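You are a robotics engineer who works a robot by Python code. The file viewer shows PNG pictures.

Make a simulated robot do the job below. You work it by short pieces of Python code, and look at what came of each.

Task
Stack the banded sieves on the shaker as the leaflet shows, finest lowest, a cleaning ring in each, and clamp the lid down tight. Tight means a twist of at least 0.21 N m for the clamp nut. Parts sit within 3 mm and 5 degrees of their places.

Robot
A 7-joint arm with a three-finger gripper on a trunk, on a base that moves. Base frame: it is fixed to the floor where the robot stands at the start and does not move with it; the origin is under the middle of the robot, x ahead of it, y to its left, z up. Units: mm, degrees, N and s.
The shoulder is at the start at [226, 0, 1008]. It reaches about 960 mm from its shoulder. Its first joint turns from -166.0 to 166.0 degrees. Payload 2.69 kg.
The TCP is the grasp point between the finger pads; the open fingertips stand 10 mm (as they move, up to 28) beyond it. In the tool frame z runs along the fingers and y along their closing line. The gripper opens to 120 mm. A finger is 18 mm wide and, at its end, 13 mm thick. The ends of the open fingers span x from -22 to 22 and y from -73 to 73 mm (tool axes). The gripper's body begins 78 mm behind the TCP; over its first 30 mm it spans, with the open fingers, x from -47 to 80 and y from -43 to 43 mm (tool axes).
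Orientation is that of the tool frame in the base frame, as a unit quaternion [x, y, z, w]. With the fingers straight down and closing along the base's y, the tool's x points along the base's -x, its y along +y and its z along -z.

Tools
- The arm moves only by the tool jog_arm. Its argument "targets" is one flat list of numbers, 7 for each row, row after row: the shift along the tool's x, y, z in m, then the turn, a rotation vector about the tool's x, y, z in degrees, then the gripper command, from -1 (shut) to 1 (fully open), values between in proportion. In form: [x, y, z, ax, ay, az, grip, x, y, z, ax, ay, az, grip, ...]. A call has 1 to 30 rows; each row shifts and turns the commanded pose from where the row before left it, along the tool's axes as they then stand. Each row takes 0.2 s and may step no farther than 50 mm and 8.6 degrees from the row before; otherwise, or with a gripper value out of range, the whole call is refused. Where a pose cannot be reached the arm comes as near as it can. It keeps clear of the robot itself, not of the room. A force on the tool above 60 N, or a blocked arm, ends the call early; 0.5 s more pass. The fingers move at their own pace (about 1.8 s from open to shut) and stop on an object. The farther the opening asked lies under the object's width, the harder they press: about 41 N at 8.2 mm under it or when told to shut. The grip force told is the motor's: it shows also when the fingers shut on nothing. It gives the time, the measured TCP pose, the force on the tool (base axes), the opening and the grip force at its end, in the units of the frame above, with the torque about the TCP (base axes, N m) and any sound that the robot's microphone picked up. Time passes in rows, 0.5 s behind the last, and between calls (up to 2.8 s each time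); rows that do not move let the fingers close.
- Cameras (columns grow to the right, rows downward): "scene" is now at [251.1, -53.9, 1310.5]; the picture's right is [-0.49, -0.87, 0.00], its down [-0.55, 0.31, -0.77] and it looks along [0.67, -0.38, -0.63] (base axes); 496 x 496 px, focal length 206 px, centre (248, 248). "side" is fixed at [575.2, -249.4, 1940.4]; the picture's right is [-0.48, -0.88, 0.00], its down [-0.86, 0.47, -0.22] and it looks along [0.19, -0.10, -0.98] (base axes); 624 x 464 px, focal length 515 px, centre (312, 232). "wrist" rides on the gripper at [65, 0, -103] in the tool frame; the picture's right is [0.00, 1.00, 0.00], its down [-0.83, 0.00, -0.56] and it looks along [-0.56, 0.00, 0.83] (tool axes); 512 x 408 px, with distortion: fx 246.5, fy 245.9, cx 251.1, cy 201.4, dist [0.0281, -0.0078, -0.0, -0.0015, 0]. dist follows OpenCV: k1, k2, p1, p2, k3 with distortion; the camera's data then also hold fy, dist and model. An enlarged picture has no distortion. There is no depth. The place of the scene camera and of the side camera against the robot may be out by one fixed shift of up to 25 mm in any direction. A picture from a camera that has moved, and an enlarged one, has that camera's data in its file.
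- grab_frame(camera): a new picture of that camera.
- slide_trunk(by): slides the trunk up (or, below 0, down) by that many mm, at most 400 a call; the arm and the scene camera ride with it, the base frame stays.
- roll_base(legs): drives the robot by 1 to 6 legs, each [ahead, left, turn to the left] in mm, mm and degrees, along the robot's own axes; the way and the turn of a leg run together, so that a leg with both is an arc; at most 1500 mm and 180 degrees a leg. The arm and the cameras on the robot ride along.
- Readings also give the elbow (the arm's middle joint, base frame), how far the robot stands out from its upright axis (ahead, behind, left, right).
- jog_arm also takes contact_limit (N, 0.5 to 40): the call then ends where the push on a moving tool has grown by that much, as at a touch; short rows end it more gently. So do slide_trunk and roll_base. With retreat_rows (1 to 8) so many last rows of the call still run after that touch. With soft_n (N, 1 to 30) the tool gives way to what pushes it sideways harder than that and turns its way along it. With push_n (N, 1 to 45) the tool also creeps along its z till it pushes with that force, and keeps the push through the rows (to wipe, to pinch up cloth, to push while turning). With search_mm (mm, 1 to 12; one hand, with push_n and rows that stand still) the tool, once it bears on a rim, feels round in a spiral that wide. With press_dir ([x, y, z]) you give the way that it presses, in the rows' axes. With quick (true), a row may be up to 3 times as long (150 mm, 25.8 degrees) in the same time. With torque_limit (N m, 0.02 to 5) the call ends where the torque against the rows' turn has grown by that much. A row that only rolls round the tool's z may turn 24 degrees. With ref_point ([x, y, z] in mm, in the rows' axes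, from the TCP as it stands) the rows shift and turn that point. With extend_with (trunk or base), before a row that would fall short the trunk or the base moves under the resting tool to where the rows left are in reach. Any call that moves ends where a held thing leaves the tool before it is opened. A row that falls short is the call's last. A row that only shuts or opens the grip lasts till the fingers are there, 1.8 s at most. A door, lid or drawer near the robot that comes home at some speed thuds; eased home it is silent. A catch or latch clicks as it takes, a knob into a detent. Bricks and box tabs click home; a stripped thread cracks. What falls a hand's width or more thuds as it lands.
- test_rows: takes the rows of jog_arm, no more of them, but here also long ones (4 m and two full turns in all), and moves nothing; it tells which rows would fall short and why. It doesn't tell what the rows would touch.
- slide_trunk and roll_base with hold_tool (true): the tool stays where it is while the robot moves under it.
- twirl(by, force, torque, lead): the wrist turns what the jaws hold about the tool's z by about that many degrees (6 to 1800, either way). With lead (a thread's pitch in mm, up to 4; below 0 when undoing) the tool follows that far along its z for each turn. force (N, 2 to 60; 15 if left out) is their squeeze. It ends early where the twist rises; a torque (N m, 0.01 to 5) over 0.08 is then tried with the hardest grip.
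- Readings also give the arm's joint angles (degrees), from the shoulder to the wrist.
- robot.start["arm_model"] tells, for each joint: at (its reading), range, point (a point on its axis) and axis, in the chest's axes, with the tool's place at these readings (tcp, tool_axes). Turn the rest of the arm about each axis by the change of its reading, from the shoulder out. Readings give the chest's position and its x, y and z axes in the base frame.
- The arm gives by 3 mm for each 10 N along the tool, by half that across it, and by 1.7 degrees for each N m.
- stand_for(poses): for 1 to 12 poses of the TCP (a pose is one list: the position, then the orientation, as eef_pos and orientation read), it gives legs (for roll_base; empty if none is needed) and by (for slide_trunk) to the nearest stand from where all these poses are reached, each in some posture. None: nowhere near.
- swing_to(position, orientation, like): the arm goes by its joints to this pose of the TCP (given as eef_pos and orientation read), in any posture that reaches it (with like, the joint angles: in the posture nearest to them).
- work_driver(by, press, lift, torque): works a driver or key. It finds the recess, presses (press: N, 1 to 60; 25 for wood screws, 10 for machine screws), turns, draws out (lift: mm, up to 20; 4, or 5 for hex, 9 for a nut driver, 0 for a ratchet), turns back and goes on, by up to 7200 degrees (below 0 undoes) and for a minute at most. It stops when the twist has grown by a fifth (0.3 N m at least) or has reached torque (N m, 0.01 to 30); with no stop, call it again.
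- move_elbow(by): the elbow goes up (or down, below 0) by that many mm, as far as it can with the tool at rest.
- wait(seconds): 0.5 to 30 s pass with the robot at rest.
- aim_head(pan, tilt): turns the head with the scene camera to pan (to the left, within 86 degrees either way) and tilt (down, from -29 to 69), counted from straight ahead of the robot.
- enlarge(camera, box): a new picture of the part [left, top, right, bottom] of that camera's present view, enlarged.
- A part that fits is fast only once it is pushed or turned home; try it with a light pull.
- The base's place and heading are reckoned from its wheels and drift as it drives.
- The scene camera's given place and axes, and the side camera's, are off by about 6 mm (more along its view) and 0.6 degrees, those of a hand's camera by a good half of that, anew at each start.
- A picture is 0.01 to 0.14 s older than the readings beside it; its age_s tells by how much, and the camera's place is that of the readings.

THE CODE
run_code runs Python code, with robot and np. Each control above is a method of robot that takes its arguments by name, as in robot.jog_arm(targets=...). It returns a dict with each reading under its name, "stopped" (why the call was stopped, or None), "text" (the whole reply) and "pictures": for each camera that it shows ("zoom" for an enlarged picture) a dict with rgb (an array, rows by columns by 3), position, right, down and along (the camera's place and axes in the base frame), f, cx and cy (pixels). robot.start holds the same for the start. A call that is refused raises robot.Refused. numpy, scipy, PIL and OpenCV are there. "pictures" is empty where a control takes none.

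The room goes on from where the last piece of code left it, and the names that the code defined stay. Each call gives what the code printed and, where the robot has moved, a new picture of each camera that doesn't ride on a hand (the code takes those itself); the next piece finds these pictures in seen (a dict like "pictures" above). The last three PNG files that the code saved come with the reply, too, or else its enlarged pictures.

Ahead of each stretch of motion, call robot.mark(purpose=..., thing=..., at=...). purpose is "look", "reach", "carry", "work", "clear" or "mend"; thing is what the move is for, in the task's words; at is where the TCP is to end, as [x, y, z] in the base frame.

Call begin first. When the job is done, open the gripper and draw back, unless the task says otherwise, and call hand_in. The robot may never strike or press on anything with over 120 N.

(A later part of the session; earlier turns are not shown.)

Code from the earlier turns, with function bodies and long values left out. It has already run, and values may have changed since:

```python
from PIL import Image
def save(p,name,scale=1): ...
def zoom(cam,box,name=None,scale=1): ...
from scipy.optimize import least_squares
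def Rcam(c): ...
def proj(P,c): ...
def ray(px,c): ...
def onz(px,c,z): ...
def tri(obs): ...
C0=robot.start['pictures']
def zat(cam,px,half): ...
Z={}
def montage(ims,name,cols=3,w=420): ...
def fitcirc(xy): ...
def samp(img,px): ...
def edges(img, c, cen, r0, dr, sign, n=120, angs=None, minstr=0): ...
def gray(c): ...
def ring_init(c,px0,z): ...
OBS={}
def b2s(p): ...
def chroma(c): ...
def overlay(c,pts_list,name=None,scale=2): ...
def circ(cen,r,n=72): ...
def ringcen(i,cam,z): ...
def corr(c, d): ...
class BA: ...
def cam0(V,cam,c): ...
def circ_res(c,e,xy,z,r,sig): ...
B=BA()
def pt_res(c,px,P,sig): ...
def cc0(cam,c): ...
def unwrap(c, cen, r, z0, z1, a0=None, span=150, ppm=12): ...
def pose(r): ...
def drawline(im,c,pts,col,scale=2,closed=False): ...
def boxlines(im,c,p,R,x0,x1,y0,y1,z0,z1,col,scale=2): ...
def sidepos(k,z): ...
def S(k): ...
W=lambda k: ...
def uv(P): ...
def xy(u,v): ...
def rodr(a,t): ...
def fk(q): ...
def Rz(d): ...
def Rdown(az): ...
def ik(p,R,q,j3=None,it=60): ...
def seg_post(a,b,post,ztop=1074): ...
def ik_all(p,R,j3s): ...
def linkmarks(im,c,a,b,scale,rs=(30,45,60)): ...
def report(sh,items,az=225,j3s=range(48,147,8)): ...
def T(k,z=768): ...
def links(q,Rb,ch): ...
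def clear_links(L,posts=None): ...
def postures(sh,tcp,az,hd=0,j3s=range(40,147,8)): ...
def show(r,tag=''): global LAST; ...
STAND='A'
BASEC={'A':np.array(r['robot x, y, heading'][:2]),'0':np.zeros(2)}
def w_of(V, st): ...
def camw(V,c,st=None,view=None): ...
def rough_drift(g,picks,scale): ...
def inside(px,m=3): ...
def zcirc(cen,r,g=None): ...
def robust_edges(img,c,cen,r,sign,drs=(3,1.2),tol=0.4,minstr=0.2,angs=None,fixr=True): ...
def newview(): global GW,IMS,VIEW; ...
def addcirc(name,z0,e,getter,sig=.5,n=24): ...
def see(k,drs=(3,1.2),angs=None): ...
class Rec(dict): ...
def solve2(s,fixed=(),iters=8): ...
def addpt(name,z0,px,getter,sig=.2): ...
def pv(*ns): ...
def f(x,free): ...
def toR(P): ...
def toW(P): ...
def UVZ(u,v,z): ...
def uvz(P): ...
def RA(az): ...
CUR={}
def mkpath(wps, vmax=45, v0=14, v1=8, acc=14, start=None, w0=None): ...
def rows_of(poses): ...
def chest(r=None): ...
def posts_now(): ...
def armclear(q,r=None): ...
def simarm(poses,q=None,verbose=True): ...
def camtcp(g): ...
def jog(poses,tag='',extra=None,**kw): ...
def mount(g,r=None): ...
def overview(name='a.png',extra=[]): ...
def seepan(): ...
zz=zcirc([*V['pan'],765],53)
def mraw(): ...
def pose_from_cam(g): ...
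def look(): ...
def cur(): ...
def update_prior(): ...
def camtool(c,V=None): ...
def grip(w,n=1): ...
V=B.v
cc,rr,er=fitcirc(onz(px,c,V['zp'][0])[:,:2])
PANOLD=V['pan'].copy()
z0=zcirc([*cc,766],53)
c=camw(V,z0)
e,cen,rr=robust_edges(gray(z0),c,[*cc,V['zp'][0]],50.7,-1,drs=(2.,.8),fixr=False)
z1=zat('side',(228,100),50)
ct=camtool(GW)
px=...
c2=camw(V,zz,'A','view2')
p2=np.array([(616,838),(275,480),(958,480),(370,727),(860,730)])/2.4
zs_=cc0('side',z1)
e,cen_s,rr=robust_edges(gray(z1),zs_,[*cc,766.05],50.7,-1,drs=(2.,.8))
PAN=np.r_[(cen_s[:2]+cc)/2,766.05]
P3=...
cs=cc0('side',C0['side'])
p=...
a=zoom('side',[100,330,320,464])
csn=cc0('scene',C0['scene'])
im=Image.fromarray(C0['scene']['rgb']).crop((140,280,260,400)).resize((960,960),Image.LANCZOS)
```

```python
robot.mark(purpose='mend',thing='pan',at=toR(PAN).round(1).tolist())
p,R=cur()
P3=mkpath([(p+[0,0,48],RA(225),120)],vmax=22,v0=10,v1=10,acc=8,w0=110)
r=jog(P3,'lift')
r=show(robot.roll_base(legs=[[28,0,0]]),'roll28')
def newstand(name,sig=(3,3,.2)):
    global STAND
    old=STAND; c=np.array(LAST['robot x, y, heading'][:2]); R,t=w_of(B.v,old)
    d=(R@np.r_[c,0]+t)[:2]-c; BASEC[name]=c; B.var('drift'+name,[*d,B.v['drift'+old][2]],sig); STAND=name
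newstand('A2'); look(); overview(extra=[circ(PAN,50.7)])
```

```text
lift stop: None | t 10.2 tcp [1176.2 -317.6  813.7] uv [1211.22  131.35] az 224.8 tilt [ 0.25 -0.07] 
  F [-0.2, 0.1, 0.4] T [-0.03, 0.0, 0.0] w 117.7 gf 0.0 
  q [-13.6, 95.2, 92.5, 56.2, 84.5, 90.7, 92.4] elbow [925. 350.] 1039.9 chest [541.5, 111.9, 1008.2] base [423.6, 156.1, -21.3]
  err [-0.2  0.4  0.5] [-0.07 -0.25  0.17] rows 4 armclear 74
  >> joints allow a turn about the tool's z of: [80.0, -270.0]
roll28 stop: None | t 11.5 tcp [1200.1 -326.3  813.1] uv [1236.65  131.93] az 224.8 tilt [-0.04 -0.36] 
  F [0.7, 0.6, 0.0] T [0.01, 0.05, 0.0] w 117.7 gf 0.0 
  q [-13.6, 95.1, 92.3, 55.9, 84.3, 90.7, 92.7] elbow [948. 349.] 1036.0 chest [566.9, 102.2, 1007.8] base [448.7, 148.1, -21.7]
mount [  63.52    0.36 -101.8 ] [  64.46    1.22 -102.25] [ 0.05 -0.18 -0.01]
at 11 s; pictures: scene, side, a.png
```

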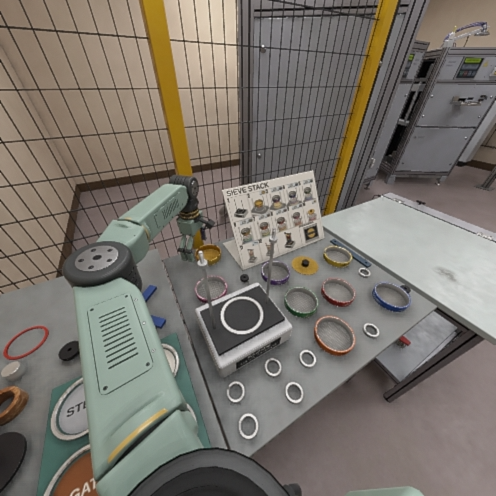

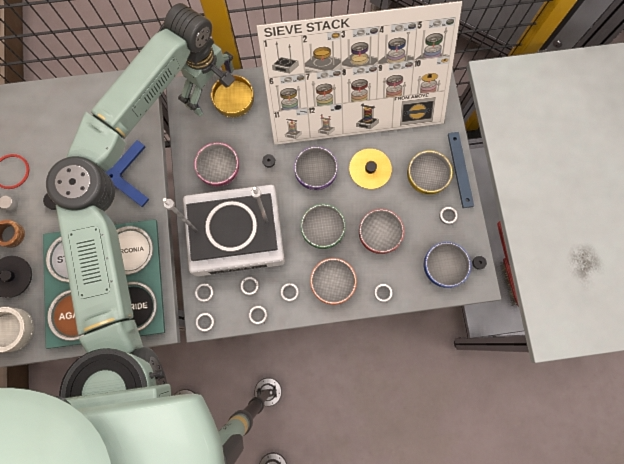

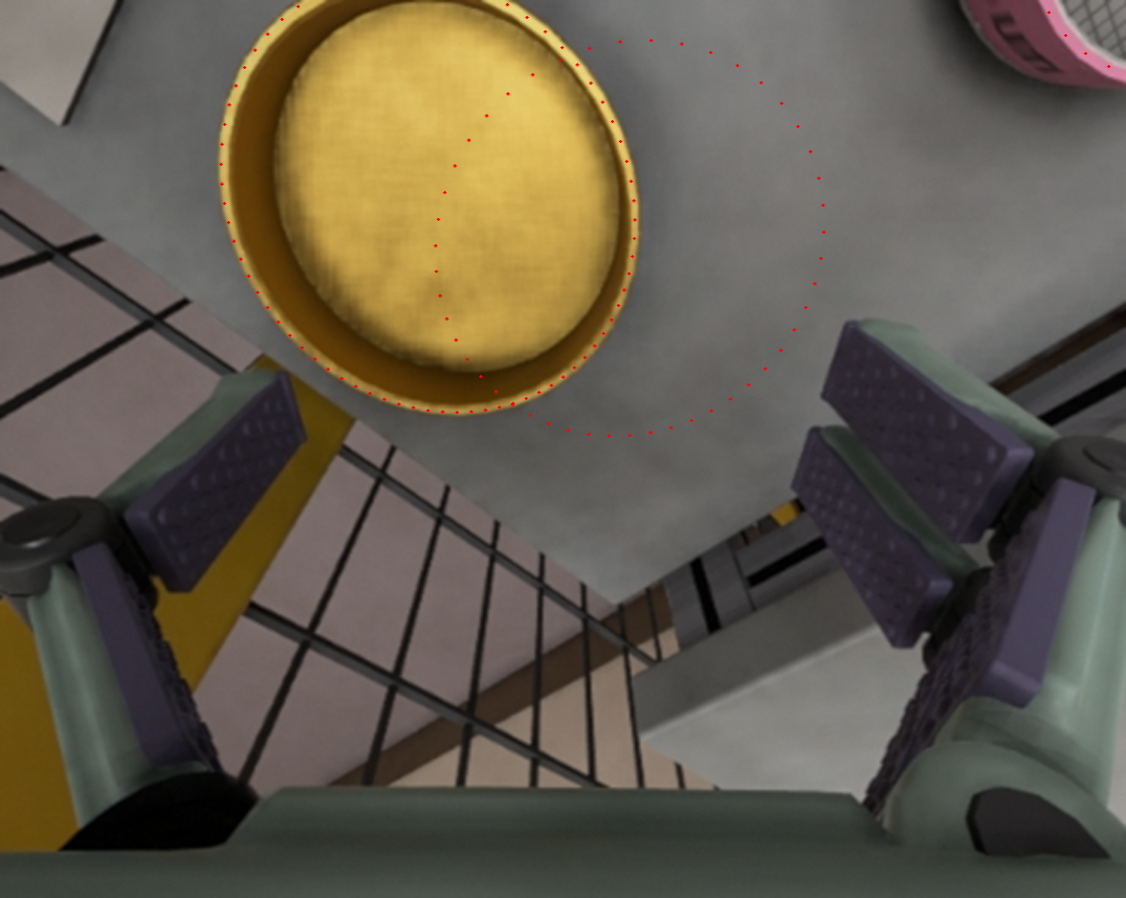

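```python
def meas(kind,cen,drs=(2.,.8),angs=None,quiet=False):
    # centre (world) of a level circle, from the present view
    r,fn,sg={'pan':(50.75,gray,-1),'sieve':(B.v['rs'][0],chroma,1),'ring':(19.97,gray,-1),'seat':(B.v['seat'][3],gray,-1)}[kind]
    z0=zcirc(cen,r+2); c=camw(B.v,z0)
    e,c2,rr=robust_edges(fn(z0),c,cen,r,sg,drs,angs=angs,fixr=False)
    IMS.append(overlay(z0,[e],scale=1))
    dz=(c['position'][2]-cen[2])*(1-r/rr)
    if not quiet: print(kind,'off',(c2-cen)[:2].round(2),'r',round(rr,2),'dz',round(dz,2),'n',len(e))
    return c2,z0,e
PAN,_,_=meas('pan',PAN)
p,R=cur()
P4=mkpath([(toR(PAN+[0,0,42]),RA(225),120,15),(toR(PAN+[0,0,22]),RA(225),120)],vmax=22,v0=10,v1=7,acc=8)
_=simarm(P4)
r=jog(P4,'overPan'); look(); print('cam-tcp err',cur()[0]-P4[-1][0]); PAN2,_,_=meas('pan',PAN); montage(IMS,'a.png',2,624)
```

```text
pan off [-0.09  0.27] r 51.25 dz 1.39 n 103
[1252.  146.  813.] [-14.  95.  92.  56.  84.  91.  93.] [ 962.  363. 1039.] 73
[1253.  136.  812.] [-12.  95.  92.  55.  84.  91.  92.] [ 963.  354. 1038.] 75
[1253.  121.  810.] [-10.  95.  93.  53.  84.  91.  92.] [ 965.  339. 1037.] 79
[1254.  107.  805.] [-8. 94. 93. 51. 85. 91. 92.] [ 966.  325. 1033.] 68
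[1254.  104.  795.] [-7. 94. 93. 50. 85. 90. 92.] [ 966.  322. 1028.] 66
[1254.  104.  788.] [-7. 93. 94. 50. 85. 89. 92.] [ 966.  323. 1025.] 66
overPan stop: None | t 12.9 tcp [1186.9 -365.9  786.8] uv [1238.74   90.24] az 224.7 tilt [0.09 0.14] 
  F [-0.3, 0.1, 0.1] T [-0.01, 0.0, 0.03] w 117.7 gf 0.1 
  q [-7.2, 93.1, 93.7, 50.4, 85.4, 89.1, 92.0] elbow [952. 310.] 1021.8 chest [567.2, 102.1, 1007.8] base [448.9, 148.0, -21.7]
  err [ 0.2  0.9 -1.2] [ 0.14 -0.09  0.06] rows 5 armclear 66
  >> joints allow a turn about the tool's z of: [80.0, -260.0]
mount [  63.29   -1.08 -102.55] [  63.37   -0.28 -102.17] [-0.12 -0.05  0.07]
cam-tcp err [ 1.09 -0.74 -0.6 ]
pan off [ 1.44 -1.04] r 50.68 dz -0.16 n 55
at 13 s; pictures: scene, side, a.png
```

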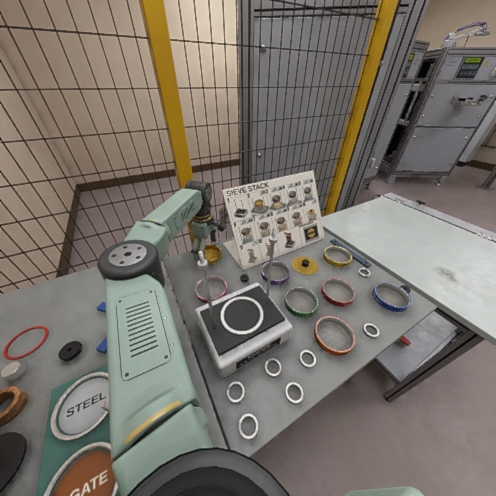

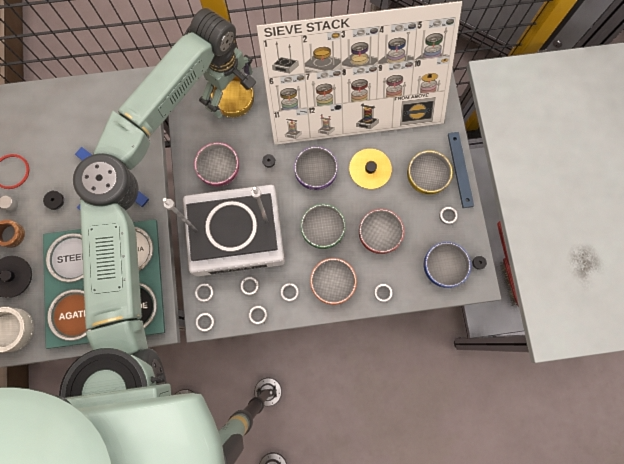

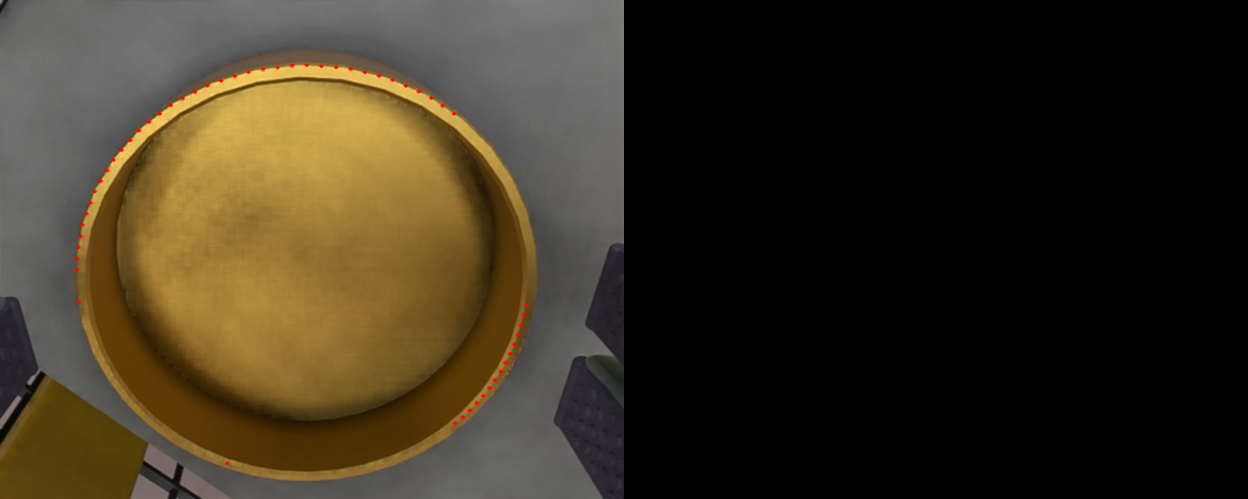

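```python
def measpan(cen,c_of=None,r0=51.3):
    cen=np.array(cen,float); z0=zcirc(cen,54); c=camw(B.v,z0)
    d=cen[:2]-c['position'][:2]; a0=np.arctan2(d[1],d[0])
    a=z0['rgb'].astype(float); img=(a[...,0]-a[...,2])/(a.sum(2)+30)*300
    e,c2,rr=robust_edges(img,c,cen,r0,-1,(3,1),angs=a0+np.radians(np.linspace(-120,120,100)),fixr=False)
    IMS.append(overlay(z0,[e],scale=1)); print('pan off',(c2-cen)[:2].round(2),'r',round(rr,2),len(e)); return c2
PAN=measpan(PAN)
robot.mark(purpose='reach',thing='pan',at=toR(PAN-[0,0,1]).round(1).tolist())
P5=mkpath([(toR(PAN-[0,0,1]),RA(225),120)],vmax=14,v0=9,v1=5,acc=6)
r=jog(P5,'grabPan',extra=grip(120)+grip(97.5)); look(); print('cam-tcp err',cur()[0]-P5[-1][0])
PAN2=measpan(PAN); p,R=cur(); print('in hand',R.T@(toR(PAN2)-p)); montage(IMS+[GW['rgb']],'a.png',2,624)
```

```text
pan off [-0.67 -1.4 ] r 51.0 52
grabPan stop: None | t 15.1 tcp [1184.5 -367.   765.3] uv [1236.9    88.34] az 224.6 tilt [-0.09 -0.14] 
  F [0.7, -0.2, -0.3] T [-0.03, -0.03, 0.0] w 101.1 gf 16.0 
  q [-7.3, 91.3, 94.4, 50.7, 86.0, 87.3, 91.9] elbow [953. 312.] 1012.9 chest [567.3, 102.1, 1007.8] base [448.9, 148.0, -21.6]
  err [-1.5  1.2  0.2] [-0.14  0.09 -0.06] rows 5 armclear 67
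  >> mean force: [-0.1, -0.2, 0.0]
  >> joints allow a turn about the tool's z of: [80.0, -260.0]
mount [  62.72   -1.11 -102.55] [  63.78   -0.1  -103.73] [-0.06 -0.15  0.06]
cam-tcp err [-0.48 -0.02  0.71]
pan off [ 0.1 -0.2] r 51.48 50
in hand [-0.45 -0.39 -0.29]
at 15 s; pictures: scene, side, a.png
```

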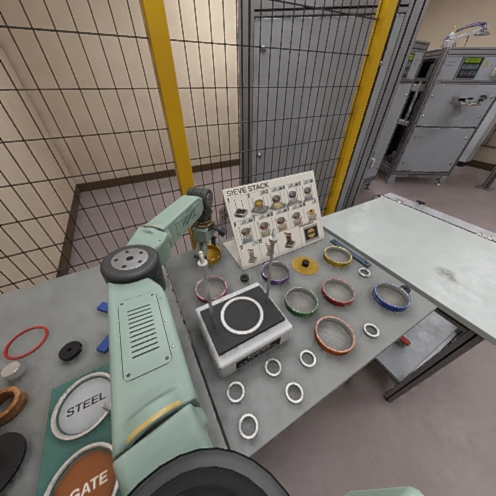

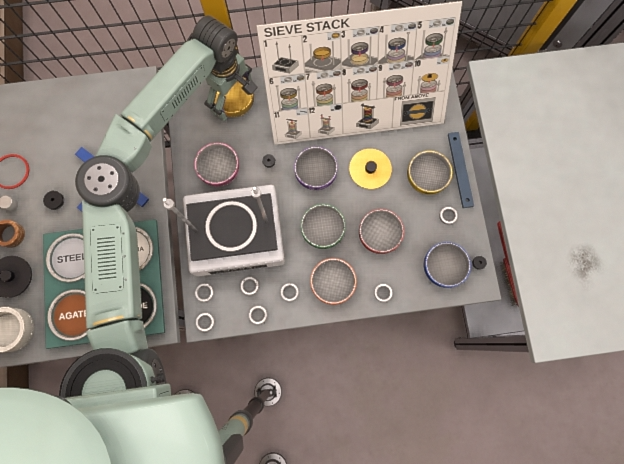

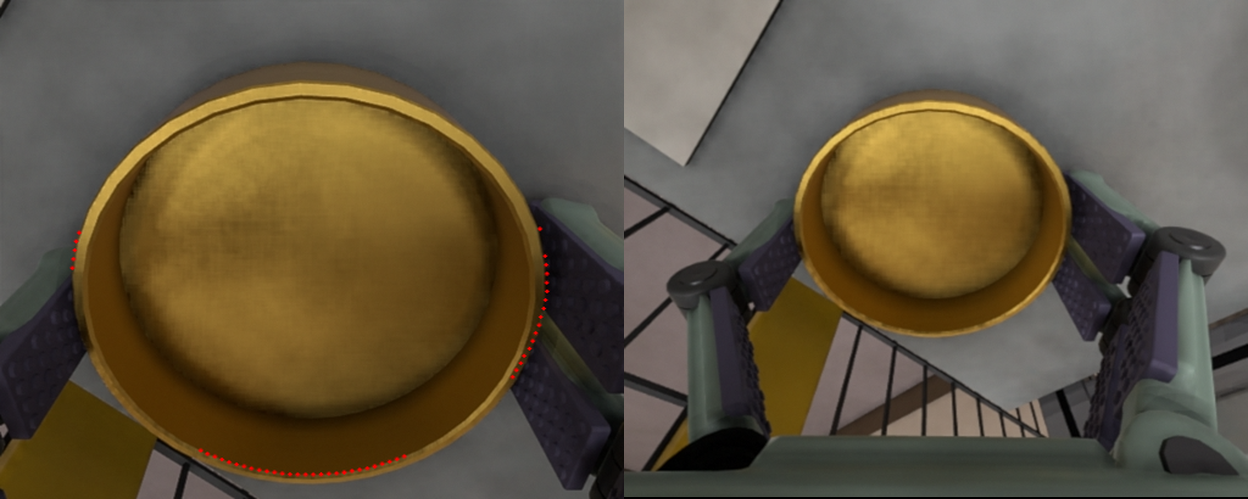

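```python
V=B.v
def clear_links(L,posts=None):
    best=1e9; t=np.linspace(0,1,30)
    for a,b,r0,r1 in L[:3]:
        P=a+(b-a)*t[:,None]; r=r0+(r1-r0)*t
        for u,v,zt,rr in (posts or posts_now()):
            best=min(best,np.min(np.hypot(np.maximum(np.hypot(P[:,0]-u,P[:,1]-v)-rr,0),np.maximum(P[:,2]-zt,0))-r))
    return best
items=[('seat',[910,131,845]),('above',[910,131,1106]),('purple',T('purple',765)),('purpleUp',T('purple',1000)),('blue',T('blue',765)),('green',T('green',765)),('ring0',T('ring0',770)),('ring5',T('ring5',770))]
for sh in ([470,-290,1008],[480,-260,1008],[480,-260,1034]):
    print(sh); report(sh,items,j3s=[70,76,82,88,94,100,110,120,130,140])
```

```text
[470, -290, 1008]
seat 609 70:z979/c35 76:z1003/c36 82:z1027/c36 88:z1053/c36 94:z1078/c36 100:z1101/c36 110:z1137/c35 120:z1167/c35 | j7 [141, 149] j4 [75]
above 609 88:z1190/c207 94:z1200/c212 | j7 [155, 156] j4 [43]
purple 609 70:z920/c37 76:z943/c33 82:z967/c30 88:z993/c29 94:z1019/c29 100:z1045/c30 110:z1084/c36 120:z1118/c46 130:z1145/c59 140:z1166/c73 | j7 [120, 131] j4 [76]
purpleUp 609 70:z1093/c83 76:z1112/c94 82:z1131/c106 88:z1149/c118 94:z1167/c130 100:z1183/c141 | j7 [121, 127] j4 [63]
blue 304 82:z855/c164 88:z946/c146 94:z1049/c143 100:z1140/c171 | j7 [56, 55] j4 [141]
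green 478 76:z892/c71 82:z935/c69 88:z982/c69 94:z1030/c69 100:z1076/c69 110:z1143/c72 120:z1191/c75 | j7 [110, 116] j4 [108]
ring0 595 70:z917/c82 76:z941/c82 82:z968/c82 88:z996/c82 94:z1024/c82 100:z1052/c82 110:z1094/c82 120:z1130/c82 130:z1158/c82 140:z1179/c82 | j7 [156, 168] j4 [80]
ring5 275 88:z955/c244 94:z1075/c244 100:z1173/c246 | j7 [83, 85] j4 [146]
[480, -260, 1008]
seat 581 70:z971/c36 76:z998/c37 82:z1027/c37 88:z1057/c37 94:z1086/c37 100:z1114/c37 110:z1154/c36 120:z1186/c36 | j7 [136, 145] j4 [83]
above 581 82:z1191/c213 88:z1205/c218 | j7 [147, 148] j4 [55]
purple 590 70:z911/c23 76:z936/c18 82:z963/c15 88:z992/c14 94:z1021/c14 100:z1049/c15 110:z1093/c22 120:z1129/c36 130:z1158/c50 140:z1180/c65 | j7 [115, 127] j4 [81]
purpleUp 590 70:z1093/c70 76:z1115/c85 82:z1137/c99 88:z1158/c114 94:z1178/c128 100:z1196/c140 | j7 [115, 122] j4 [69]
blue 301 88:z945/c111 94:z1049/c108 100:z1141/c141 | j7 [48, 49] j4 [142]
green 456 76:z882/c67 82:z928/c65 88:z979/c64 94:z1032/c64 100:z1082/c65 110:z1153/c68 | j7 [105, 106] j4 [112]
ring0 564 70:z902/c82 76:z931/c82 82:z961/c82 88:z994/c82 94:z1027/c82 100:z1059/c82 110:z1108/c82 120:z1148/c82 130:z1178/c82 | j7 [151, 160] j4 [88]
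ring5 256  | j7 [] j4 []
[480, -260, 1034]
seat 581 70:z975/c36 76:z1003/c37 82:z1032/c37 88:z1062/c37 94:z1092/c37 100:z1120/c37 110:z1162/c37 120:z1197/c36 | j7 [136, 144] j4 [83]
above 581 76:z1190/c213 82:z1207/c220 88:z1223/c225 | j7 [144, 146] j4 [60]
purple 590 70:z918/c26 76:z942/c21 82:z969/c17 88:z997/c15 94:z1026/c14 100:z1054/c14 110:z1099/c20 120:z1137/c33 130:z1167/c47 140:z1190/c63 | j7 [116, 126] j4 [81]
purpleUp 590 70:z1101/c71 76:z1124/c86 82:z1147/c102 88:z1170/c117 94:z1192/c131 100:z1211/c144 | j7 [114, 121] j4 [72]
blue 301 88:z880/c137 94:z981/c111 100:z1083/c109 110:z1206/c180 | j7 [52, 47] j4 [141]
green 456 76:z877/c69 82:z919/c66 88:z968/c65 94:z1021/c64 100:z1073/c64 110:z1148/c66 120:z1203/c69 | j7 [108, 108] j4 [112]
ring0 564 70:z908/c82 76:z935/c82 82:z965/c82 88:z997/c82 94:z1030/c82 100:z1063/c82 110:z1113/c82 120:z1154/c82 130:z1186/c82 140:z1210/c82 | j7 [153, 164] j4 [88]
ring5 256  | j7 [] j4 []
at 15 s; pictures: none, as the robot has not moved
```

```python
SEAT=np.r_[V['seat'][:3]]
p,R=cur(); ZHI=1108
P6=mkpath([(p+[0,0,70],RA(225),None,40),(toR(UVZ(1150,135,ZHI)),None,None,(200,130)),(toR([*SEAT[:2],ZHI]),RA(135),None)],v0=10,v1=12)
o=simarm(P6)
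assert min(x[2] for x in o)>40
robot.mark(purpose='carry',thing='pan',at=toR(SEAT+[0,0,25]).round(1).tolist())
r=jog(P6,'liftPan'); look(); overview()
```

```text
[1254.  102.  766.] [-7. 91. 94. 51. 86. 87. 92.] [ 967.  323. 1014.] 66
[1254.  102.  776.] [-7. 92. 94. 51. 86. 88. 92.] [ 967.  323. 1019.] 66
[1254.  102.  795.] [-7. 94. 93. 50. 85. 90. 92.] [ 967.  322. 1029.] 65
[1252.  102.  825.] [-7. 96. 92. 51. 84. 92. 92.] [ 965.  323. 1044.] 67
[1242.  106.  866.] [-9. 99. 90. 53. 82. 95. 96.] [ 962.  332. 1065.] 76
[1228.  110.  904.] [-11. 102.  88.  57.  81.  98. 102.] [ 958.  344. 1084.] 87
[1213.  115.  941.] [-13. 105.  86.  59.  79. 101. 107.] [ 952.  354. 1103.] 98
[1196.  119.  978.] [-14. 108.  84.  62.  77. 104. 113.] [ 946.  363. 1120.] 107
[1176.  123. 1012.] [-16. 110.  81.  64.  75. 106. 118.] [ 938.  372. 1137.] 118
[1152.  127. 1044.] [-18. 113.  78.  68.  73. 109. 123.] [ 930.  382. 1152.] 127
[1123.  130. 1072.] [-21. 114.  74.  72.  70. 111. 127.] [ 921.  394. 1165.] 131
[1088.  132. 1093.] [-23. 116.  70.  77.  67. 113. 129.] [ 912.  408. 1175.] 134
[1050.  133. 1105.] [-26. 116.  66.  84.  64. 114. 131.] [ 904.  422. 1179.] 135
[1006.  133. 1108.] [-29. 116.  62.  92.  61. 114. 131.] [ 899.  437. 1179.] 133
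[ 970.  132. 1108.] [-30. 115.  58.  98.  58. 114. 132.] [ 896.  445. 1177.] 132
[ 942.  132. 1108.] [-31. 115.  56. 102.  56. 114. 132.] [ 895.  449. 1176.] 131
[ 922.  132. 1108.] [-31. 114.  54. 105.  54. 114. 133.] [ 894.  451. 1176.] 130
[ 910.  131. 1108.] [-31. 114.  53. 107.  53. 114. 133.] [ 894.  451. 1176.] 130
liftPan stop: None | t 19.0 tcp [ 876.3 -212.4 1107.3] uv [893.6  120.43] az 134.5 tilt [-0.1   0.06] 
  F [0.4, 0.3, -0.6] T [0.0, 0.03, -0.06] w 101.1 gf 16.5 
  q [-30.6, 113.8, 52.6, 106.6, 52.9, 114.8, 132.7] elbow [883. 439.] 1171.8 chest [567.3, 101.9, 1008.1] base [448.9, 148.0, -21.7]
  err [-0.2  1.5 -0.7] [ 0.06  0.1  -0.21] rows 17 armclear 128
  >> joints allow a turn about the tool's z of: [40.0, -310.0]
mount [  64.28    1.31 -102.99] [  65.41    0.49 -103.12] [ 0.02 -0.28  0.02]
at 19 s; pictures: scene, side, a.png
```

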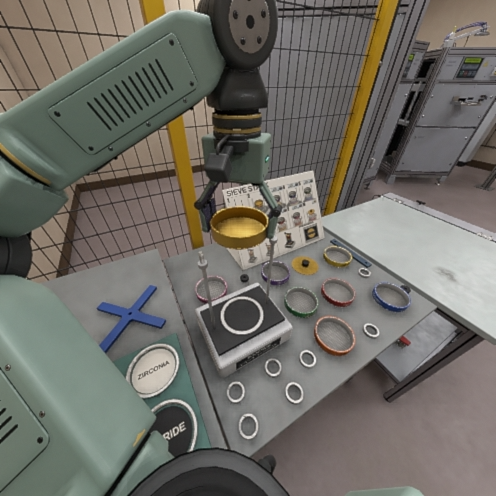

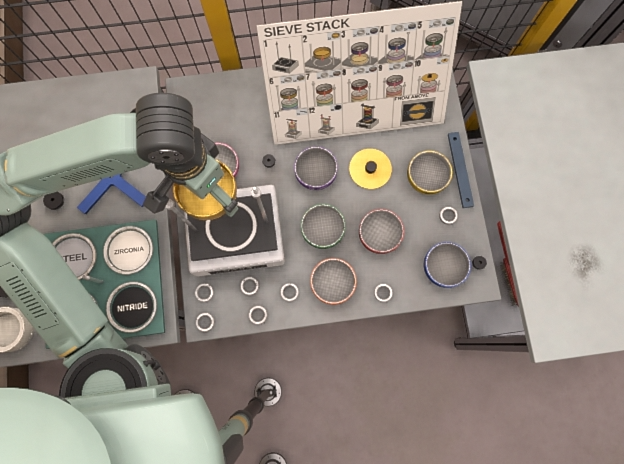

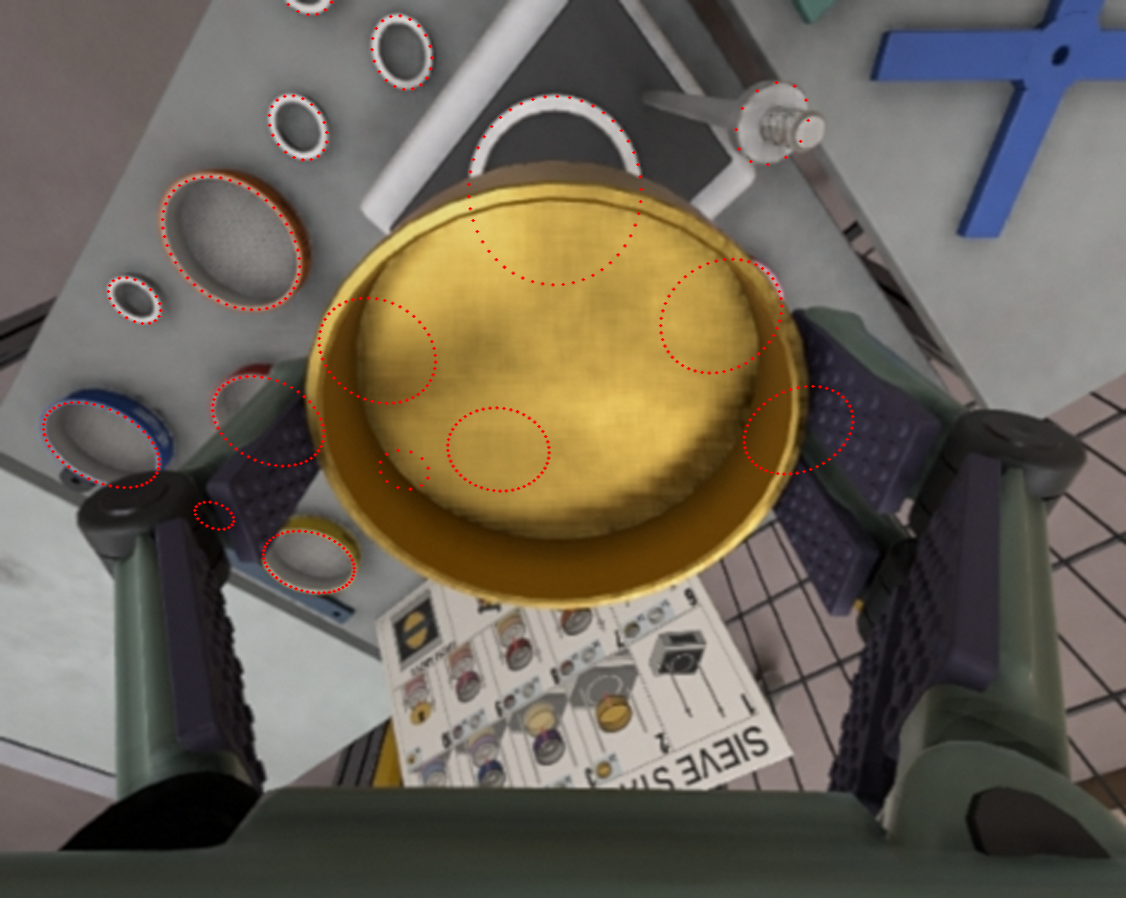

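```python
def facing(cen,half,toward=True):
    c=camw(B.v,GW); d=c['position'][:2]-np.array(cen[:2]); a0=np.arctan2(d[1],d[0])+(0 if toward else np.pi)
    return a0+np.radians(np.linspace(-half,half,80))
for k in ['ring2','ring4','ring5','orange','blue','yellow']: see(k)
see('seat',angs=facing(SEAT,72))
Z['v','pL']=zat('wrist',(355,56),28)
montage(IMS+[Z['v','pL']['rgb']],'a.png',3,420); save(Z['v','pL'],'b.png',2)
```

```text
ring2 off [-0.5   0.74] r 19.9 n 120
ring4 off [-0.31  0.73] r 20.04 n 120
ring5 off [-0.46  0.88] r 20.03 n 120
orange off [-0.7   0.51] r 49.75 n 120
blue off [-0.84  0.79] r 49.66 n 95
yellow off [-0.65  0.77] r 49.51 n 102
seat off [-0.27  0.31] r 56.04 n 80
at 19 s; pictures: a.png, b.png
```

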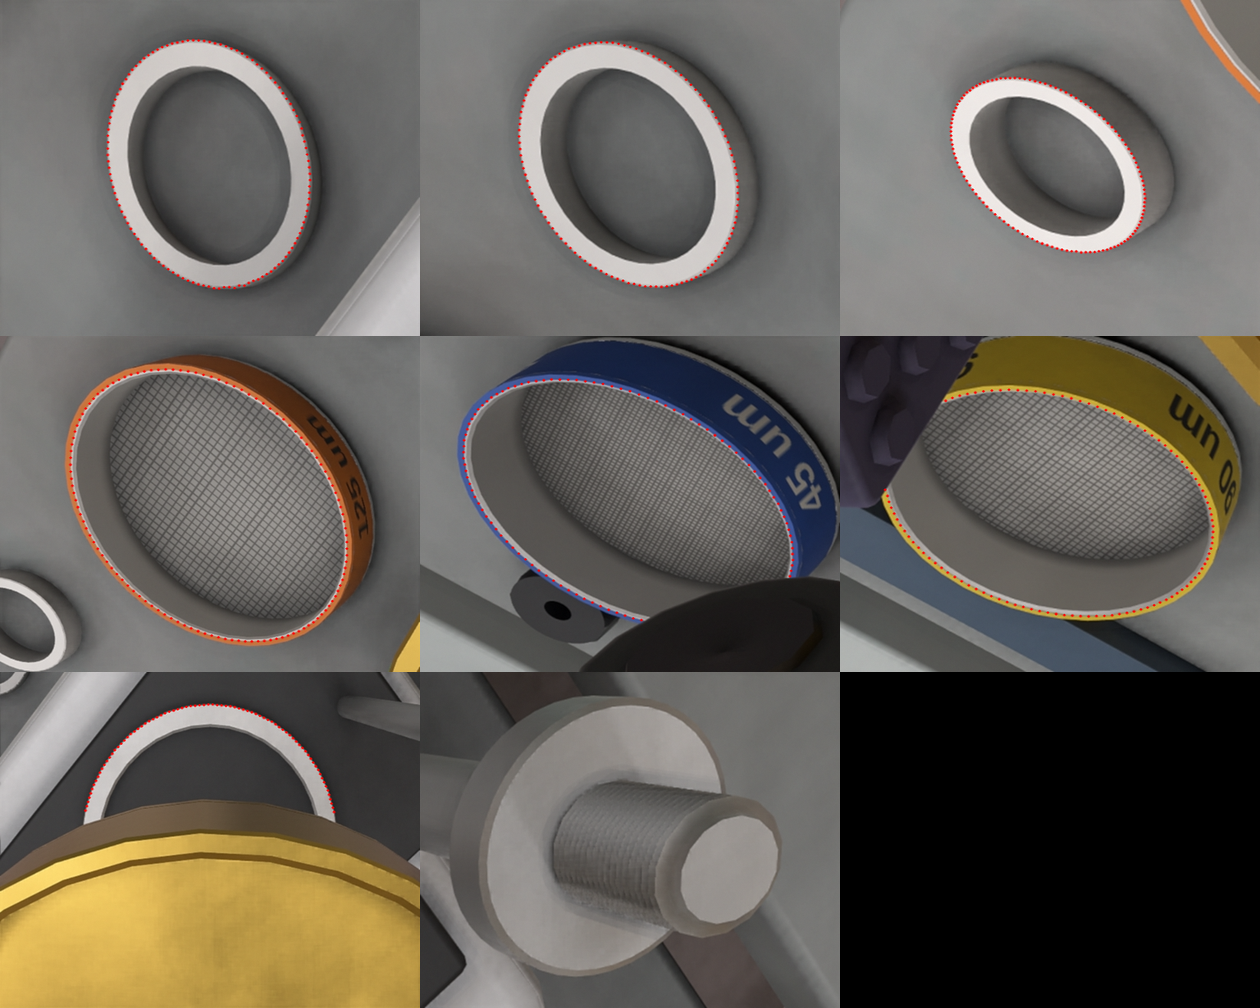

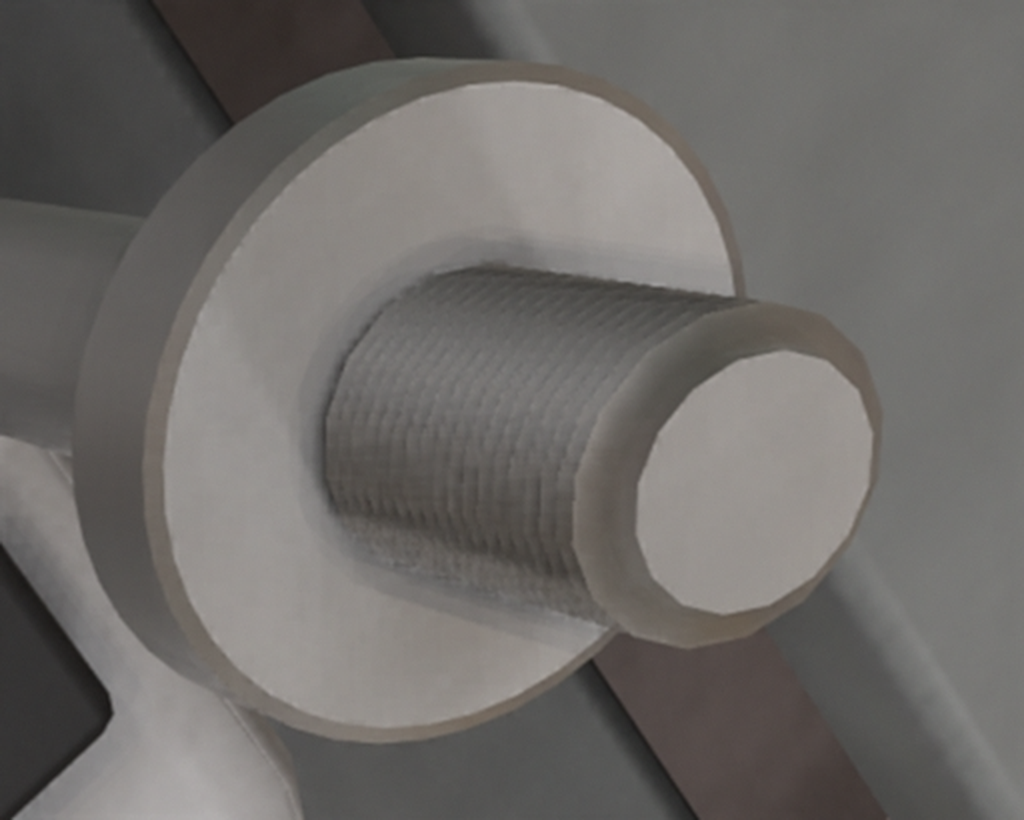

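```python
addpt('pLtop',Z['v','pL'],(377.5,240.5),lambda V:np.r_[V['pL'],V['pz'][0]],.1)
update_prior(); print(solve2(B,fixed=['drift0'])); pv('wrist','driftA','driftA2','zr','zs','seat','pz','pL','pR',VIEW)
robot.mark(purpose='mend',thing='pan',at=toR([*B.v['seat'][:2],ZHI]).round(1).tolist())
gq=CUR['w']/60-1
r=show(robot.jog_arm(targets=sum([[0,0,0,0,0,a,gq] for a in (-12,-22,-22,-22,-12)],[])),'turn')
bc=uv(toW([*LAST['robot x, y, heading'][:2],0])); hd=LAST['robot x, y, heading'][2]+21.3+B.v['drift'+STAND][2]; print(bc,hd)
d=Rz(-hd)[:2,:2]@(np.array([246,-288])-bc); print(d)
robot.mark(purpose='carry',thing='pan',at=toR(SEAT+[0,0,25]).round(1).tolist())
r=show(robot.roll_base(legs=[[float(d[0]),float(d[1]),0]],hold_tool=True),'rollB'); print(r['text'])
newstand('B',(20,20,1)); look(); overview()
```

```text
134.77256078987423
wrist [-1.38 -3.08  4.98 -0.27 -0.21 -0.22] [0.59 0.99 1.18 0.02 0.06 0.09]
driftA [16.58  3.11  0.32] [0.69 0.94 0.04]
driftA2 [15.93  2.75  0.38] [0.98 1.43 0.04]
zr [749.19] [1.38]
zs [766.27] [1.37]
seat [ 895.13 -207.74  820.6    56.01] [0.88 0.86 1.36 0.08]
pz [1067.16 1042.56] [1.3 1.3]
pL [ 923.89 -134.89] [0.83 0.87]
pR [ 866.89 -280.93] [0.99 0.86]
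view7 [-0.01 -0.04  0.06 -0.04  0.01  0.  ] [0.25 0.23 0.21 0.02 0.03 0.04]
turn stop: None | t 20.4 tcp [ 876.3 -212.5 1107. ] uv [893.63 120.33] az 224.6 tilt [-0.05  0.22] 
  F [-0.6, 0.5, -2.2] T [0.0, 0.02, -0.02] w 101.1 gf 15.8 
  q [-36.7, 121.5, 56.8, 106.6, 48.2, 107.5, 49.1] elbow [848. 452.] 1213.3 chest [567.3, 102.0, 1007.8] base [448.8, 148.0, -21.7]
[378.22 309.26] -0.022918057318385865
[-131.99 -597.32]
rollB stop: None | t 27.5 tcp [ 880.3 -206.7 1107.4] uv [895.25 127.19] az 224.3 tilt [-0.14  0.09] 
  F [0.1, 0.3, -1.0] T [-0.02, -0.06, -0.01] w 101.1 gf 15.9 
  q [-76.9, 114.0, 57.2, 98.4, 58.4, 115.7, 99.5] elbow [624. 287.] 1170.9 chest [384.9, -167.8, 1007.6] base [271.9, -123.0, -21.5]
time: 27.5
eef_pos: [880.3, -206.7, 1107.4]
orientation: [-0.199, 0.98, 0.001, -0.001]
wrist_force: [0.1, 0.3, -1.0]
ft_torque: [-0.02, -0.06, -0.01]
width: 101.1
grip_force: 15.9
joint angles: [-76.9, 114.0, 57.2, 98.4, 58.4, 115.7, 99.5]
elbow: [686.1, 40.9, 1170.9]
trunk travel left (down, up): [-584.0, 29.0]
robot x, y, heading: [271.9, -123.0, -21.5]
stands out: [656.0, 306.0, 379.0, 306.0]
chest position: [384.9, -167.8, 1007.6]
chest axes: [[0.9301, -0.3674, -0.0001], [0.3674, 0.9301, 0.0003], [0.0, -0.0004, 1.0]]
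head pan, tilt: [-29.6, 39.4]
cut short: leg 1
mount [  64.01    0.25 -102.4 ] [  63.13    1.37 -102.26] [0.05 0.04 0.05]
at 28 s; pictures: scene, side, a.png
```

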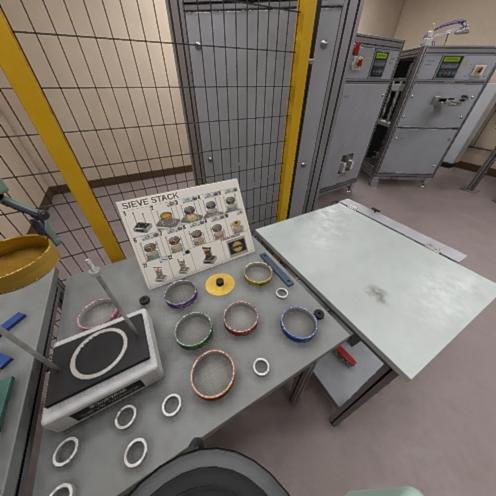

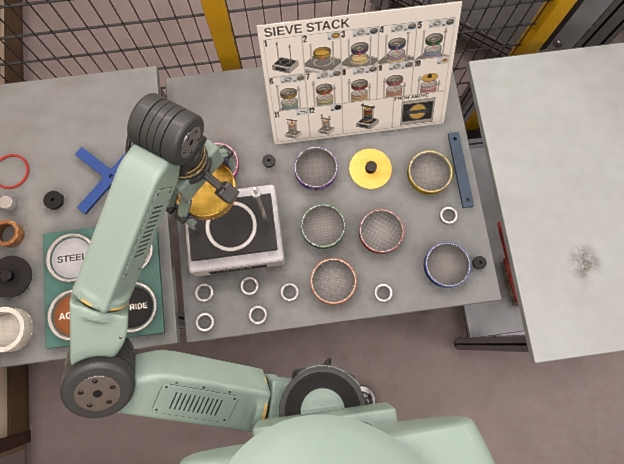

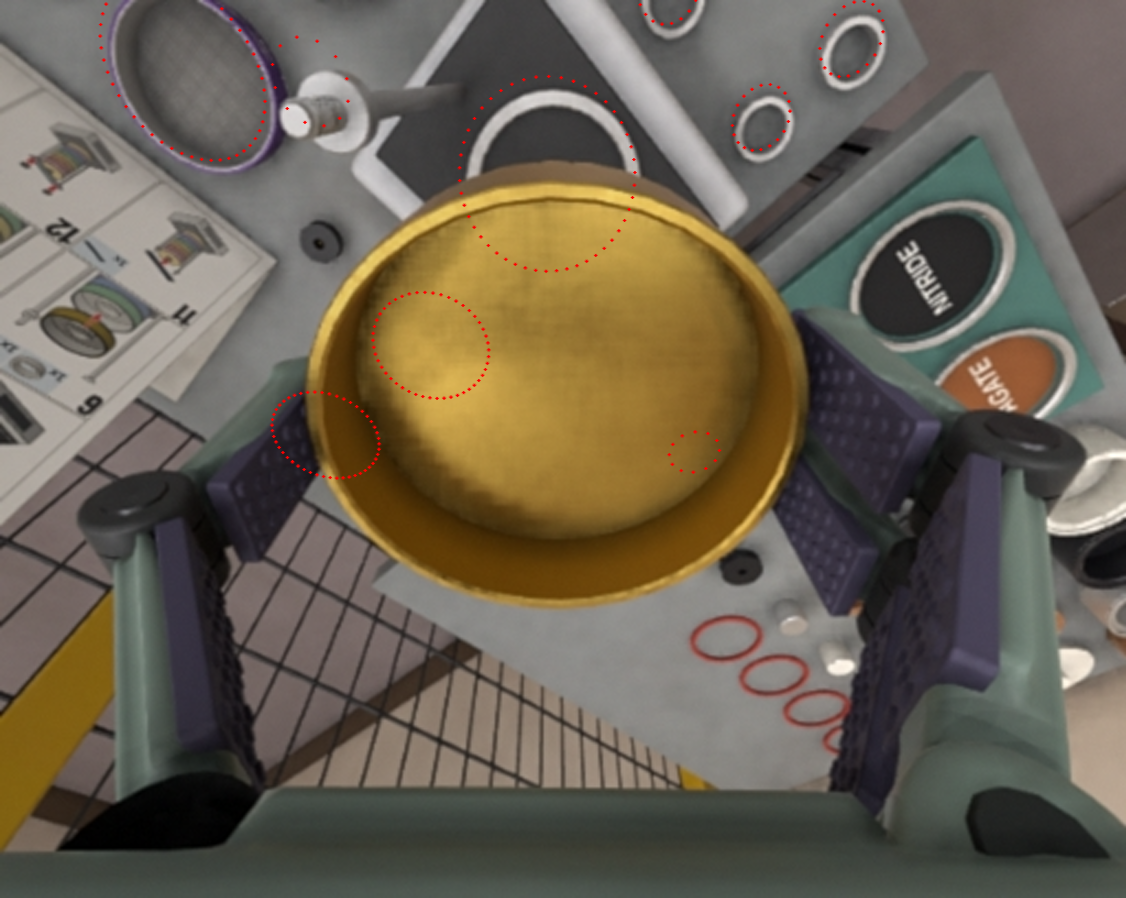

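```python
V=B.v
rough_drift(GW,[([*V['ring0'],V['zr'][0]],(763,128)),([*V['ring1'],V['zr'][0]],(853,51)),([*V['pR'],V['pz'][0]],(296,117))],2.2)
for k in ['ring0','ring1','ring2','purple']: see(k)
see('seat',angs=facing(SEAT,72))
def seepost(k,tol=1.5):
    V=B.v; cen=np.r_[V[k],V['pz'][0]]; z0=zcirc(cen,7); c=camw(V,z0)
    rs=2.9
    for dr in (tol,.5):
        e,st=edges(gray(z0),c,cen,rs,dr,-1,n=48); cc_,rs,er=fitcirc(onz(e,c,cen[2])[:,:2]); cen[:2]=cc_
    px=proj(cen,c)[0]; print(k,'off',(cen[:2]-V[k]).round(2),'r',round(rs,2),round(er,3)); IMS.append(overlay(z0,[e,px],scale=1))
    if er<0.08 and 2.6<rs<3.3: addpt(k+'top',z0,px,lambda V:np.r_[V[k],V['pz'][0]],.12)
seepost('pR')
montage(IMS,'a.png',3,420)
print(solve2(B,fixed=['drift0'])); pv('wrist','driftB','zs','seat',VIEW)
SEAT=B.v['seat'][:3].copy()
P7=mkpath([(toR([*SEAT[:2],ZHI-25]),RA(225),None,20),(toR(SEAT+[0,0,25]),RA(225),None)])
_=simarm(P7)
```

```text
[13.9  -5.41  0.47] [ 0.84  0.08  0.7   0.26 -0.47  0.11]
ring0 off [1.12 0.19] r 19.96 n 120
ring1 off [1.13 0.19] r 20.0 n 120
ring2 off [1.07 0.35] r 19.83 n 59
purple off [1.2  0.15] r 49.71 n 95
seat off [0.99 0.32] r 56.0 n 80
pR off [0.59 0.12] r 3.02 0.028
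141.708718178038
wrist [-1.48 -3.09  4.97 -0.27 -0.21 -0.2 ] [0.59 0.99 1.18 0.02 0.06 0.09]
driftB [13.12 -5.6   0.47] [0.53 0.78 0.05]
zs [766.35] [1.37]
seat [ 894.99 -207.85  820.72   55.99] [0.87 0.86 1.35 0.08]
view8 [-0.   -0.04  0.05  0.05  0.01  0.01] [0.25 0.23 0.2  0.03 0.03 0.04]
[ 908.  131. 1108.] [-78. 115.  58.  98.  57. 114. 101.] [ 628.  289. 1178.] 196
[ 909.  131. 1094.] [-78. 114.  59. 100.  58. 113. 100.] [ 627.  293. 1172.] 187
[ 909.  131. 1070.] [-79. 112.  60. 103.  59. 111.  99.] [ 624.  300. 1160.] 170
[ 909.  131. 1036.] [-80. 109.  63. 108.  62. 108.  98.] [ 621.  308. 1143.] 145
[909. 131. 992.] [-81. 106.  66. 112.  65. 105.  97.] [ 618.  317. 1121.] 112
[909. 131. 949.] [-82. 103.  70. 116.  69. 102.  96.] [ 615.  325. 1100.] 78
[909. 131. 913.] [-82. 100.  74. 119.  73.  99.  96.] [ 614.  329. 1082.] 51
[909. 131. 885.] [-82.  98.  77. 120.  76.  97.  95.] [ 613.  332. 1068.] 33
[909. 131. 865.] [-83.  97.  79. 121.  78.  96.  95.] [ 612.  334. 1058.] 23
[909. 131. 854.] [-83.  96.  80. 122.  80.  95.  95.] [ 612.  335. 1053.] 19
[909. 131. 846.] [-83.  96.  81. 122.  81.  94.  95.] [ 612.  335. 1049.] 17
at 28 s; pictures: a.png
```

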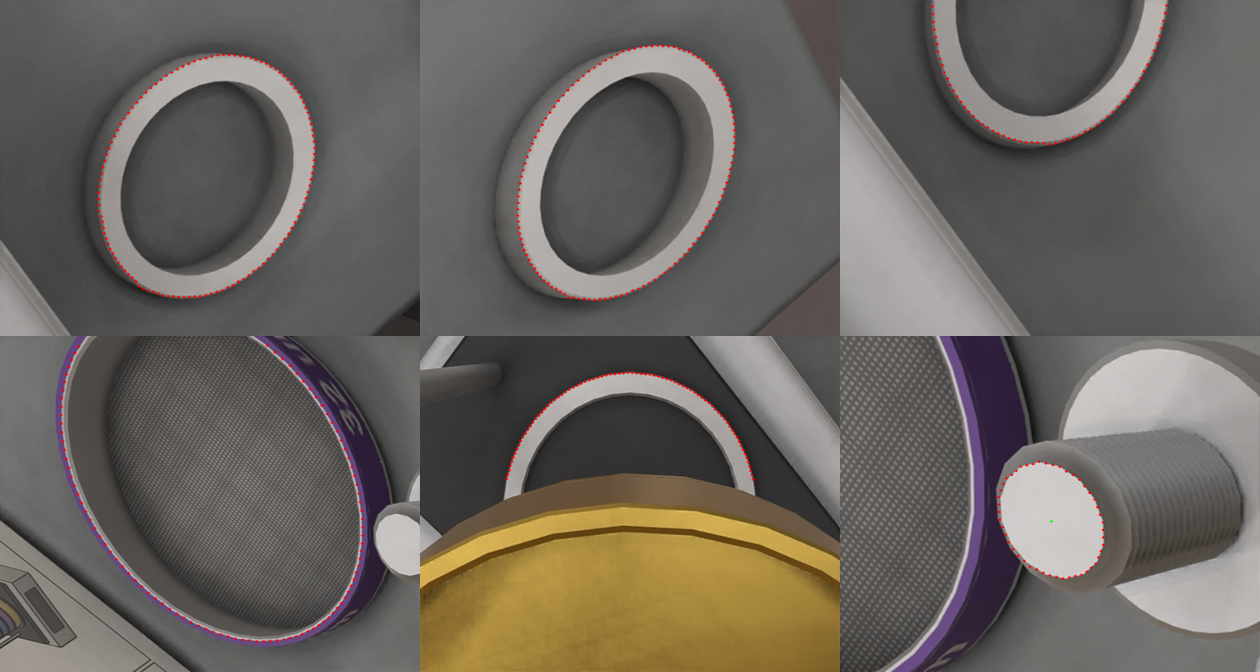

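```python
def tool_zoom(cen,r):
    ct=camtool(GW); pp=proj(circ(cen,r*1.08),ct); lo,hi=pp.min(0),pp.max(0); half=max((hi-lo)[0],(hi-lo)[1]*512/408)/2+2
    z0=zat('wrist',(lo+hi)/2,min(max(half,25),255)); return z0,camtool(z0)
def plane_pts(e,c,x):  # x: cx,cy,cz,tx,ty (slopes)
    d=ray(e,c); n=np.array([-x[3],-x[4],1.]); n/=np.linalg.norm(n); t=((x[:3]-c['position'])@n)/(d@n)
    return np.linalg.norm(c['position']+d*t[:,None]-x[:3],axis=1)
def fit3(sets,c,cen,tilt=False):
    def f(x):
        x=np.r_[x,0,0] if not tilt else x
        return np.concatenate([plane_pts(e,c,x)-r for e,r in sets])
    s=least_squares(f,np.r_[cen,0,0] if tilt else np.array(cen,float),loss='cauchy',f_scale=.15); return s.x,np.median(np.abs(s.fun))
z0,ct=tool_zoom([0,0,0],52); cen=np.array([0,0,-.3])
a=z0['rgb'].astype(float); yel=(a[...,0]+a[...,1])/2-a[...,2]
for dr in (1.2,.6):
    e1,_=edges(gray(z0),ct,cen,50.75,dr,-1,angs=np.radians(np.linspace(-60,60,40)))
    e2,_=edges(gray(z0),ct,cen,48.7,dr,1,angs=np.radians(np.linspace(-50,50,40)))
    e3,_=edges(yel,ct,cen,50.9,dr,-1,angs=np.radians(np.linspace(115,245,50)))
    cen,er=fit3([(e1,50.75),(e2,48.7),(e3,50.85)],ct,cen); print(cen,er)
x,er=fit3([(e1,50.75),(e2,48.7),(e3,50.85)],ct,cen,True); print(x[:3],np.degrees(x[3:]),er)
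overlay(z0,[e1,e2,e3],'a.png',2.4); HELD=cen
# seat's inner radius
c=cc0('side',Z['side','seat']); print(np.percentile(np.linalg.norm(onz(OBS['seat','side'][2],c,SEAT[2])[:,:2]-SEAT[:2],axis=1),[10,50,90]))
```

```text
[-0.56  0.42  0.23] 0.48897750498155546
[-0.73  0.59  0.13] 0.19068651289897787
[-0.67  0.62 -0.12] [-0.42  0.07] 0.19941845561220717
[47.81 48.97 49.14]
at 28 s; pictures: a.png
```

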